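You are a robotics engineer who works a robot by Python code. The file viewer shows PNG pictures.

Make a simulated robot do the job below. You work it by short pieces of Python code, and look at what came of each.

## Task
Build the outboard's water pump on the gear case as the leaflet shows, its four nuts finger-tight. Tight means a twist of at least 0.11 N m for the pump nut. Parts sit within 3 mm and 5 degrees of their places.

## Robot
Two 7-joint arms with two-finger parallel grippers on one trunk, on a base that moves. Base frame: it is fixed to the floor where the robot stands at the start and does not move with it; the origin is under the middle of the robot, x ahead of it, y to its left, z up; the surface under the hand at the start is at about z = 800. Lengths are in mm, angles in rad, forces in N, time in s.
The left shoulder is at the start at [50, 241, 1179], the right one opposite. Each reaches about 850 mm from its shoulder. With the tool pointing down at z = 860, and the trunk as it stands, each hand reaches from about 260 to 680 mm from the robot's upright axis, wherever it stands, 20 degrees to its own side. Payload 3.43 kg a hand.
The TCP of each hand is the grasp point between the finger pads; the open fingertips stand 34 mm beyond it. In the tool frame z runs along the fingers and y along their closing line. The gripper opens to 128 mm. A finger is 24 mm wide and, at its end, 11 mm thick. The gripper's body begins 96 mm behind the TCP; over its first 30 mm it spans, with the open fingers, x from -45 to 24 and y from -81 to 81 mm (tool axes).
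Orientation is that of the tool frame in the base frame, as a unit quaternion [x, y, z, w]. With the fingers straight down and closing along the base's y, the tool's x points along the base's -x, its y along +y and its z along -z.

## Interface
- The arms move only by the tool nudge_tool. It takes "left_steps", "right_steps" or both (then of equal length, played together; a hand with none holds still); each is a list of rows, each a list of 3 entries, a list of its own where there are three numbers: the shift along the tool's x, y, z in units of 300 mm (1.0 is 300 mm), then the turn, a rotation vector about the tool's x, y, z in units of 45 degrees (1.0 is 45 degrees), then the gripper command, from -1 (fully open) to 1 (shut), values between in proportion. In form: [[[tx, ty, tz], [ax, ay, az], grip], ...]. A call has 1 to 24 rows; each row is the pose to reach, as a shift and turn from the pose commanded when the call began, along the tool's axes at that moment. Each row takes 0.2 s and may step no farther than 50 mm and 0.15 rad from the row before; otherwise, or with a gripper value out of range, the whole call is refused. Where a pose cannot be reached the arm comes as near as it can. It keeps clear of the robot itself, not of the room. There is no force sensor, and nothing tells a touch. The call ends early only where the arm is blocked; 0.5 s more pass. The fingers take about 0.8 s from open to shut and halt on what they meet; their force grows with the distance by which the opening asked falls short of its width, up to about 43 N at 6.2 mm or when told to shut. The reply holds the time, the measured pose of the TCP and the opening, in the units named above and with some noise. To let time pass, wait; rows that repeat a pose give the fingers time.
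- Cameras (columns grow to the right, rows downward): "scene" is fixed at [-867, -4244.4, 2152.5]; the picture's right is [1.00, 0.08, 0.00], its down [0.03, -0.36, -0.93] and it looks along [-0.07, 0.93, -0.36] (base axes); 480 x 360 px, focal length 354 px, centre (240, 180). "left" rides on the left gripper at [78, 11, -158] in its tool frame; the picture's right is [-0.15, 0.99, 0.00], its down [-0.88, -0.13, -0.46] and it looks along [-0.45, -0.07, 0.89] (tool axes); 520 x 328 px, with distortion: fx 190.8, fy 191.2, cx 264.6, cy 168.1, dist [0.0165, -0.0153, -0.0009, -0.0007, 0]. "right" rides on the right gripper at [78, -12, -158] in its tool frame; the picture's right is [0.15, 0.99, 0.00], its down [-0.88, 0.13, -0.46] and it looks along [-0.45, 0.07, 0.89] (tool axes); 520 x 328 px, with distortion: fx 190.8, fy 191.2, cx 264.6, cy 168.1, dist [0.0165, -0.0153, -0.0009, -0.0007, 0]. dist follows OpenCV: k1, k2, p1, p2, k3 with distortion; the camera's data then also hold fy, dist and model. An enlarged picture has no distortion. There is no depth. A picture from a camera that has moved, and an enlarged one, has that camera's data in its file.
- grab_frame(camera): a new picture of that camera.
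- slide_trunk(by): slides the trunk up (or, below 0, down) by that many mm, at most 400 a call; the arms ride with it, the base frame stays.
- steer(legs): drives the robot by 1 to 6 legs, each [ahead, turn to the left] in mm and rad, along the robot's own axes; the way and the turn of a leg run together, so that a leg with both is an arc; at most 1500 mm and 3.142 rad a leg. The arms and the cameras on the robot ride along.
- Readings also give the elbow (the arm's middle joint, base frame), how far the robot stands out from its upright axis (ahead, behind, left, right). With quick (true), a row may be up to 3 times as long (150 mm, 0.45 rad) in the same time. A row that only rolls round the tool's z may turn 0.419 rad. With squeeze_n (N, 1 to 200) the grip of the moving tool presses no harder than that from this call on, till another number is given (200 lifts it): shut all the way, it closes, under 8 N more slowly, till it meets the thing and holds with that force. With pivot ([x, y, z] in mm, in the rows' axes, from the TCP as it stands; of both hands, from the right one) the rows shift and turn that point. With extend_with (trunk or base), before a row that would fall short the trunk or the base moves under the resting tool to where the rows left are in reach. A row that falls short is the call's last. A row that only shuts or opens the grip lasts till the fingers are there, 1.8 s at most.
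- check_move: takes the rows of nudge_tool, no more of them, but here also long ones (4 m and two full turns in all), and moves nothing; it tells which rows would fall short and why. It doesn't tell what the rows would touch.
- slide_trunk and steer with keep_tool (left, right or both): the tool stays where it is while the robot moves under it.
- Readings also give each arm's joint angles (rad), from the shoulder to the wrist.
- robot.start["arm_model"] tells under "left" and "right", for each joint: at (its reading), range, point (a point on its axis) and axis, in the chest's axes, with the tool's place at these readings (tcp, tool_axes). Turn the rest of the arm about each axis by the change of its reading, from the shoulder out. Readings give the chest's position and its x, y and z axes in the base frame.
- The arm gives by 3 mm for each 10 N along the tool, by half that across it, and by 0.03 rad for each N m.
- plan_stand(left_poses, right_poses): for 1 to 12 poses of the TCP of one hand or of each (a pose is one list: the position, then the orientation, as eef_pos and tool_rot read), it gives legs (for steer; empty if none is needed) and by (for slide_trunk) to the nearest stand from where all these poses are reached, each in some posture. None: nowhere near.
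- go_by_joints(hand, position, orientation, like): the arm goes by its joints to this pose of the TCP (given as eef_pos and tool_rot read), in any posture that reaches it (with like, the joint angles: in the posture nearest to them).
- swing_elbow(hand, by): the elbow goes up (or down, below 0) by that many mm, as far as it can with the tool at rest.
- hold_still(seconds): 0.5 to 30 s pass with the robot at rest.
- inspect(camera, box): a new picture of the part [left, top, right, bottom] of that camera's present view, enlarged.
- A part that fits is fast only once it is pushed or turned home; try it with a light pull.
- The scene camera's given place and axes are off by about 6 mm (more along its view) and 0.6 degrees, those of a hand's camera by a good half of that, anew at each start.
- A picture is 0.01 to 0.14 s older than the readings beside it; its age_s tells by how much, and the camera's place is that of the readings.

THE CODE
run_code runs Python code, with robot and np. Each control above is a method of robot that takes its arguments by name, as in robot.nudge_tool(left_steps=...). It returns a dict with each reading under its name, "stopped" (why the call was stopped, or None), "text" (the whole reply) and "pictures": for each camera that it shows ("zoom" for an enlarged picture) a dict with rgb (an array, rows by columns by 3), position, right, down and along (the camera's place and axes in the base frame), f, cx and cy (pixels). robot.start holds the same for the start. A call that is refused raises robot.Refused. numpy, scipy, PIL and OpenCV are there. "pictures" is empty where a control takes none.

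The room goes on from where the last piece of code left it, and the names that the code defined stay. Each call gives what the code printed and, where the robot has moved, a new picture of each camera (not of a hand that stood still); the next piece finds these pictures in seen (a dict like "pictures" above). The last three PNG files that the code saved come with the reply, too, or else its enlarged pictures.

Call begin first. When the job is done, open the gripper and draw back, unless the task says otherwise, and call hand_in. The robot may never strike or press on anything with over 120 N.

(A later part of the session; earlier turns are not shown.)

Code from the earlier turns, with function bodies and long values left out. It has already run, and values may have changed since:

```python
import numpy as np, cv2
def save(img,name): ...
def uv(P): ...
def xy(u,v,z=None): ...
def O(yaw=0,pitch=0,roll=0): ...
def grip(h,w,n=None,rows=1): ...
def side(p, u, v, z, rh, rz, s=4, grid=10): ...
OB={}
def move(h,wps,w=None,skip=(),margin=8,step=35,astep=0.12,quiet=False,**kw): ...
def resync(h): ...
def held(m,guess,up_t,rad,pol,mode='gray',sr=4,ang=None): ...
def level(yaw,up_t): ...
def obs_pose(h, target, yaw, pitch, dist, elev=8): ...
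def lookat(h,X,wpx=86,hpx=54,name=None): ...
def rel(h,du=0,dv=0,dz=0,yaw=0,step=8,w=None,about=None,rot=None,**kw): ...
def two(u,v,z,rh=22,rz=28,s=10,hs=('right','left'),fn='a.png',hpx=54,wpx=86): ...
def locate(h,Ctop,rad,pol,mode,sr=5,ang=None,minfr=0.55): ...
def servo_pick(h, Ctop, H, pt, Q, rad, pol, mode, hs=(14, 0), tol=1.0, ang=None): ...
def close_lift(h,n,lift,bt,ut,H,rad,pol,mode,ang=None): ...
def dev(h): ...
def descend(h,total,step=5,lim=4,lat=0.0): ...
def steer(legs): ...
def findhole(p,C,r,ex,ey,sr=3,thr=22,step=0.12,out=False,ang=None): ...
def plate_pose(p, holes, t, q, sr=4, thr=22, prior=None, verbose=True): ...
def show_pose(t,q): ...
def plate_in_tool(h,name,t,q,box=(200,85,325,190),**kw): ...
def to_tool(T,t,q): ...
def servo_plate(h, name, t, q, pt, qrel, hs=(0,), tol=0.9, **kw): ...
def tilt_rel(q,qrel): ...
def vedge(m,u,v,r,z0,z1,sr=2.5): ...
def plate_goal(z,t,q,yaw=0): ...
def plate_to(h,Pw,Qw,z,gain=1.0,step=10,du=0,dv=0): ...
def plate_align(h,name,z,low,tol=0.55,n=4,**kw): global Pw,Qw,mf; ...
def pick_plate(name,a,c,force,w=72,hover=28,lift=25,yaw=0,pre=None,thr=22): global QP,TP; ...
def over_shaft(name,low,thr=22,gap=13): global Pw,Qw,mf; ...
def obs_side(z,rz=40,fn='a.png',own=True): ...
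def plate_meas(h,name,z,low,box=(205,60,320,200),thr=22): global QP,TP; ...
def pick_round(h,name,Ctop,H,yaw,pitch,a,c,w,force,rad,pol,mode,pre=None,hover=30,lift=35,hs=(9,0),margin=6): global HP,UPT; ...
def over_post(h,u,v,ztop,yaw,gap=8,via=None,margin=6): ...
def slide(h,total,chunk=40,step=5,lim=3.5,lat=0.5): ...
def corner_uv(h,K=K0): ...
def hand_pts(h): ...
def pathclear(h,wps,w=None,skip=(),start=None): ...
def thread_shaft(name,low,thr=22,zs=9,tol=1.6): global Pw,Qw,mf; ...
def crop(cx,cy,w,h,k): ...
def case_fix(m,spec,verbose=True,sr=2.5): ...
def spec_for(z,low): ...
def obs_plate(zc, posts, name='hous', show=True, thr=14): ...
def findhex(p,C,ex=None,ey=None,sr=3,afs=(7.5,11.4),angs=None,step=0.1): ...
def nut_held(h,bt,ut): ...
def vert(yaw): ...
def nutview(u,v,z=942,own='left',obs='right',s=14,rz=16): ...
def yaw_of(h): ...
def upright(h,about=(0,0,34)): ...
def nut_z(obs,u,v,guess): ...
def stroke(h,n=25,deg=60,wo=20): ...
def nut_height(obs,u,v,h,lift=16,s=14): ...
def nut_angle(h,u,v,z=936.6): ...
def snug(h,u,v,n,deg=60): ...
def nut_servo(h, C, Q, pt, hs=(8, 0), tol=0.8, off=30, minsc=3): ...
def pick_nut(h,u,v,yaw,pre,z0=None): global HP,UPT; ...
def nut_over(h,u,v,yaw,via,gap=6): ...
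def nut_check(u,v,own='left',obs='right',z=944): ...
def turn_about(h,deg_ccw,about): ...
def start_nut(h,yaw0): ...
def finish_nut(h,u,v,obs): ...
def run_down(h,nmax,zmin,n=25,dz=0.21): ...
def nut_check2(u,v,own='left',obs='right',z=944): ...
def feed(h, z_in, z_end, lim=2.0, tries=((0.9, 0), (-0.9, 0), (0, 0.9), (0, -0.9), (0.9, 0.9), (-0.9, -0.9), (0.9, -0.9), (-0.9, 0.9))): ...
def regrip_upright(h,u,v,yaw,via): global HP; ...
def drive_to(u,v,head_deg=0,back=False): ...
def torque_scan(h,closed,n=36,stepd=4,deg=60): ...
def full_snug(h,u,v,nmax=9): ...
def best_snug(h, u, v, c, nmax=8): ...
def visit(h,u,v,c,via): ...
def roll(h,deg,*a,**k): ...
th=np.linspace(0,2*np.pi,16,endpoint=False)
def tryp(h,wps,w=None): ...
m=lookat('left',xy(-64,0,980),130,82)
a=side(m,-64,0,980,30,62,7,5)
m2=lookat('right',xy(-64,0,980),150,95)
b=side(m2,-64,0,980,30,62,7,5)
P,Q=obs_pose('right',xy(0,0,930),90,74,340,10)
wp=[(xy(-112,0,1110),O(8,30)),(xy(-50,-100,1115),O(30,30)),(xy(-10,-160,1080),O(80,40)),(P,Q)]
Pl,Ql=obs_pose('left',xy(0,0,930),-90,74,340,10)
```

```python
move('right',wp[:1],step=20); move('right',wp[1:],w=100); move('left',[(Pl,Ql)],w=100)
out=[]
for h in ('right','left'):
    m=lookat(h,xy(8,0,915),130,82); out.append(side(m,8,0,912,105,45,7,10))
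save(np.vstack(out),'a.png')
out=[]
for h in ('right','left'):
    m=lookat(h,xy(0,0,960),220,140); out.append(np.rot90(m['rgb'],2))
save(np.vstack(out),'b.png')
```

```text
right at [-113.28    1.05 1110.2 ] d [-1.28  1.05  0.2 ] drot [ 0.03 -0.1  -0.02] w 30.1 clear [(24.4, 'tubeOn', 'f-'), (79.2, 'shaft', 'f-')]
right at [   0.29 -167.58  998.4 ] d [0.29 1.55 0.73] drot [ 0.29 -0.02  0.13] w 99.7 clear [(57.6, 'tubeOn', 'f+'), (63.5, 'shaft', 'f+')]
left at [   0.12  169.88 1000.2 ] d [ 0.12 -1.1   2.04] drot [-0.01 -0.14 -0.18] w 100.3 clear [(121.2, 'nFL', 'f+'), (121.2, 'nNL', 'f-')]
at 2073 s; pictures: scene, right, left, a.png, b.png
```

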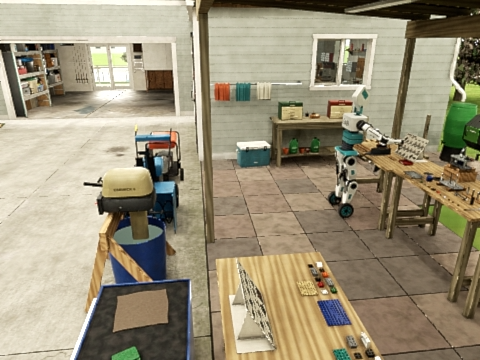

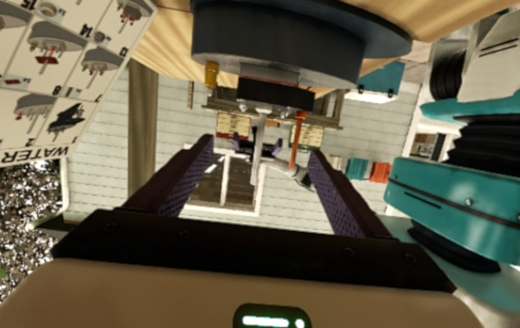

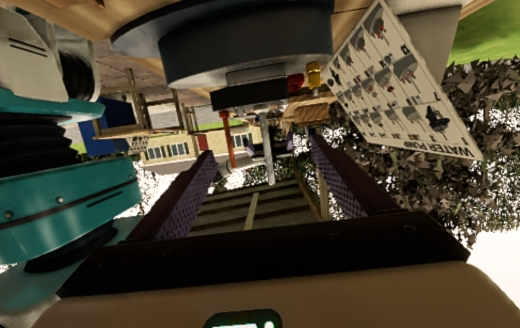

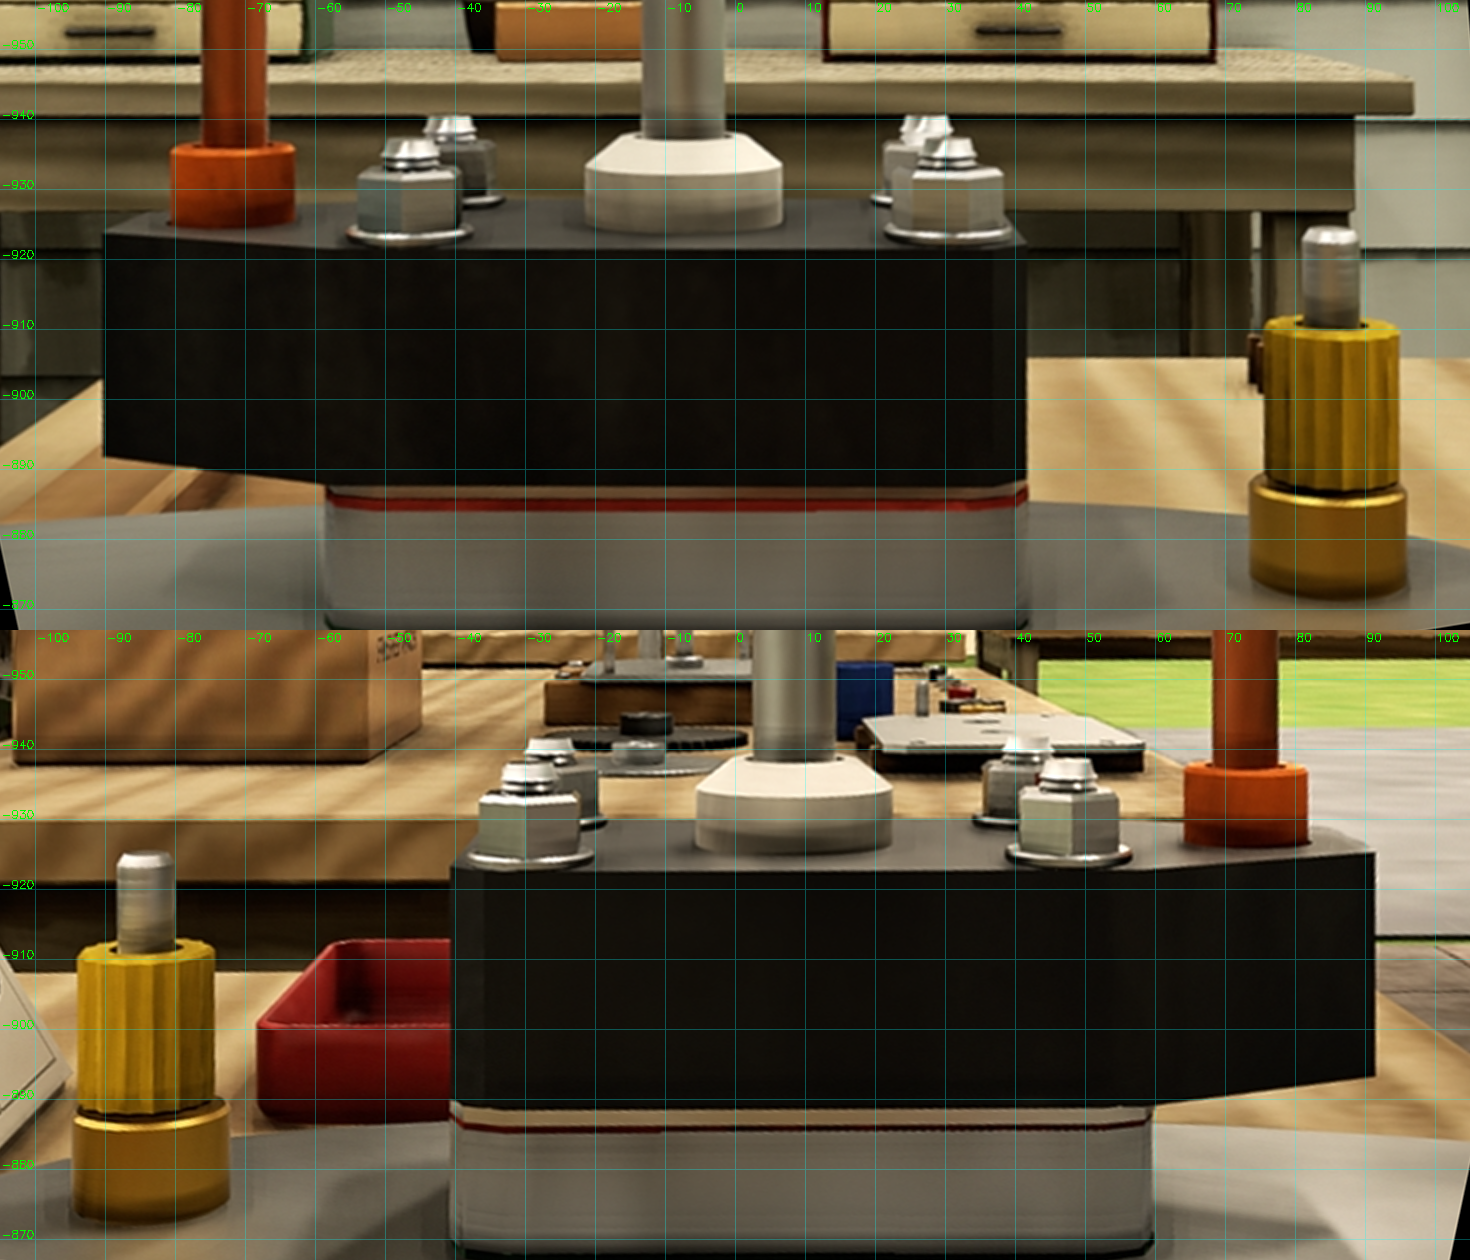

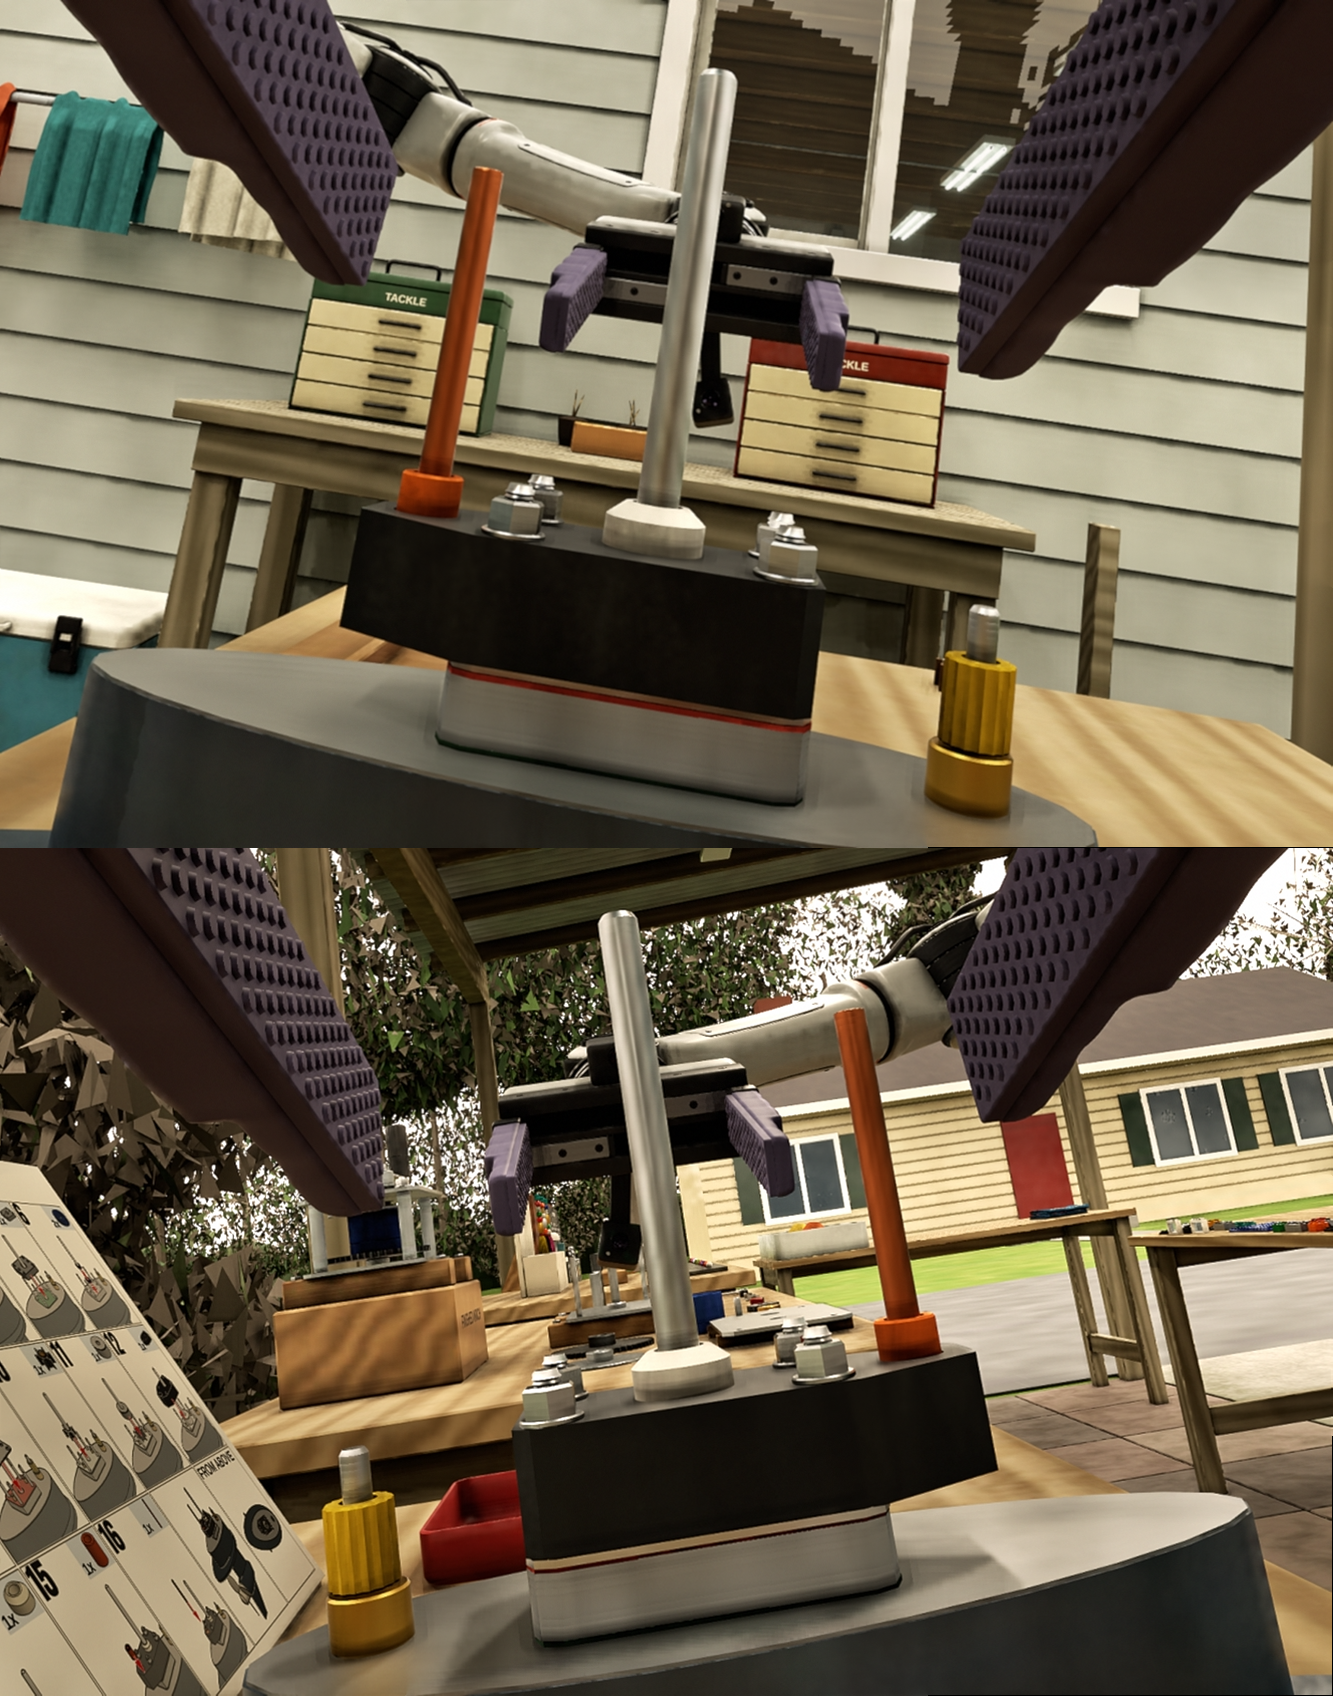

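```python
for h,s in(('right',-1),('left',1)):
    wp=[(xy(0,s*200,1080),O(-s*85,55)),(xy(-10,s*250,1130),O(-s*70,25))]
    print(tryp(h,wp,128)); move(h,wp,w=128)
r=robot.hold_still(seconds=2)
out=[]
for h in ('right','left'):
    m=lookat(h,xy(0,0,940),150,95); out.append(np.rot90(m['rgb'],2))
save(np.vstack(out),'a.png')
```

```text
('every row is in reach', [(130.7, 'nNR', 'f+')])
right at [ -10.61 -249.54 1130.3 ] d [-0.61  0.46  0.3 ] drot [-0.12 -0.06 -0.04] w 127.9 clear [(130.7, 'nNR', 'f+'), (132.4, 'nFR', 'f-')]
('every row is in reach', [(132.3, 'nNL', 'f-')])
left at [ -13.18  250.23 1129.4 ] d [-3.18  0.23 -0.6 ] drot [-0.05  0.02  0.15] w 128.0 clear [(132.3, 'nNL', 'f-'), (134.0, 'nFL', 'f+')]
Traceback (most recent call last):
  File "code182", line 9, in <module>
    save(np.vstack(out),'a.png')
         ~~~~~~~~~^^^^^
ValueError: all the input array dimensions except for the concatenation axis must match exactly, but along dimension 1, the array at index 0 has size 906 and the array at index 1 has size 908
at 2080 s; pictures: scene, right, left, 4383_zoom.png, 4384_zoom.png, 4385_zoom.png
```

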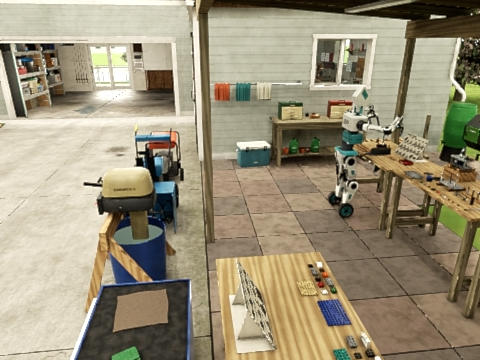

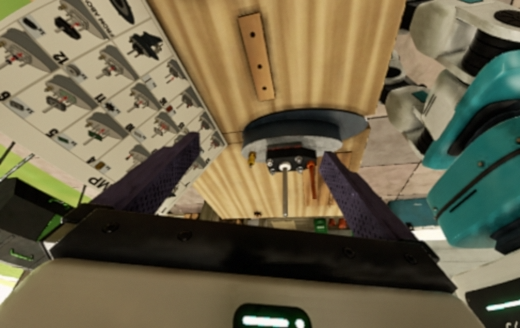

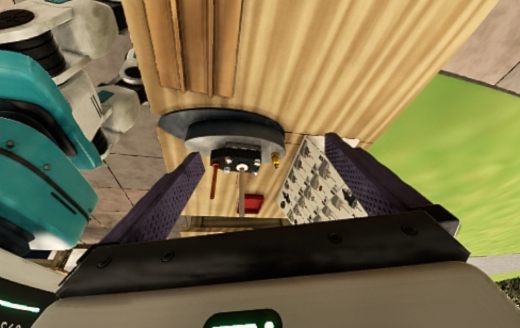

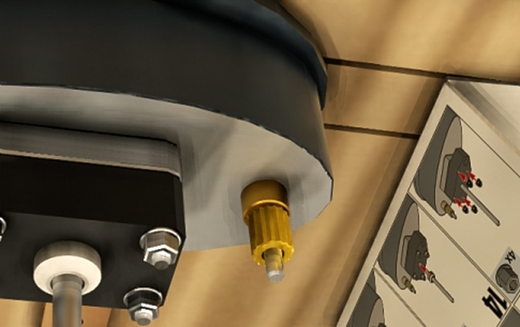

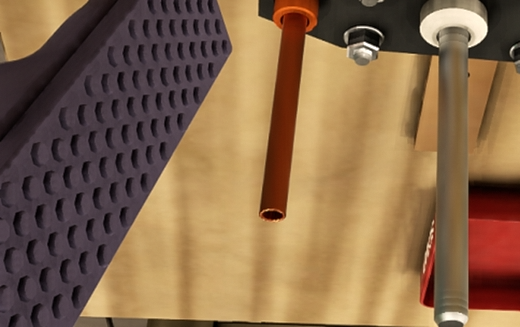

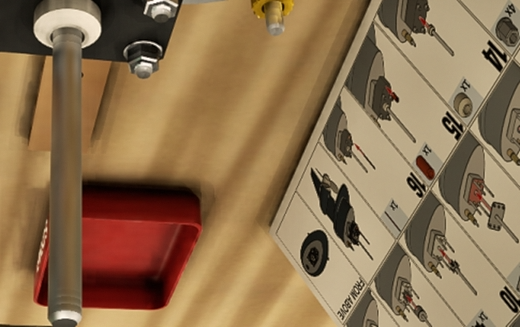

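Request:
hand_in()

```text
Handed in.
```

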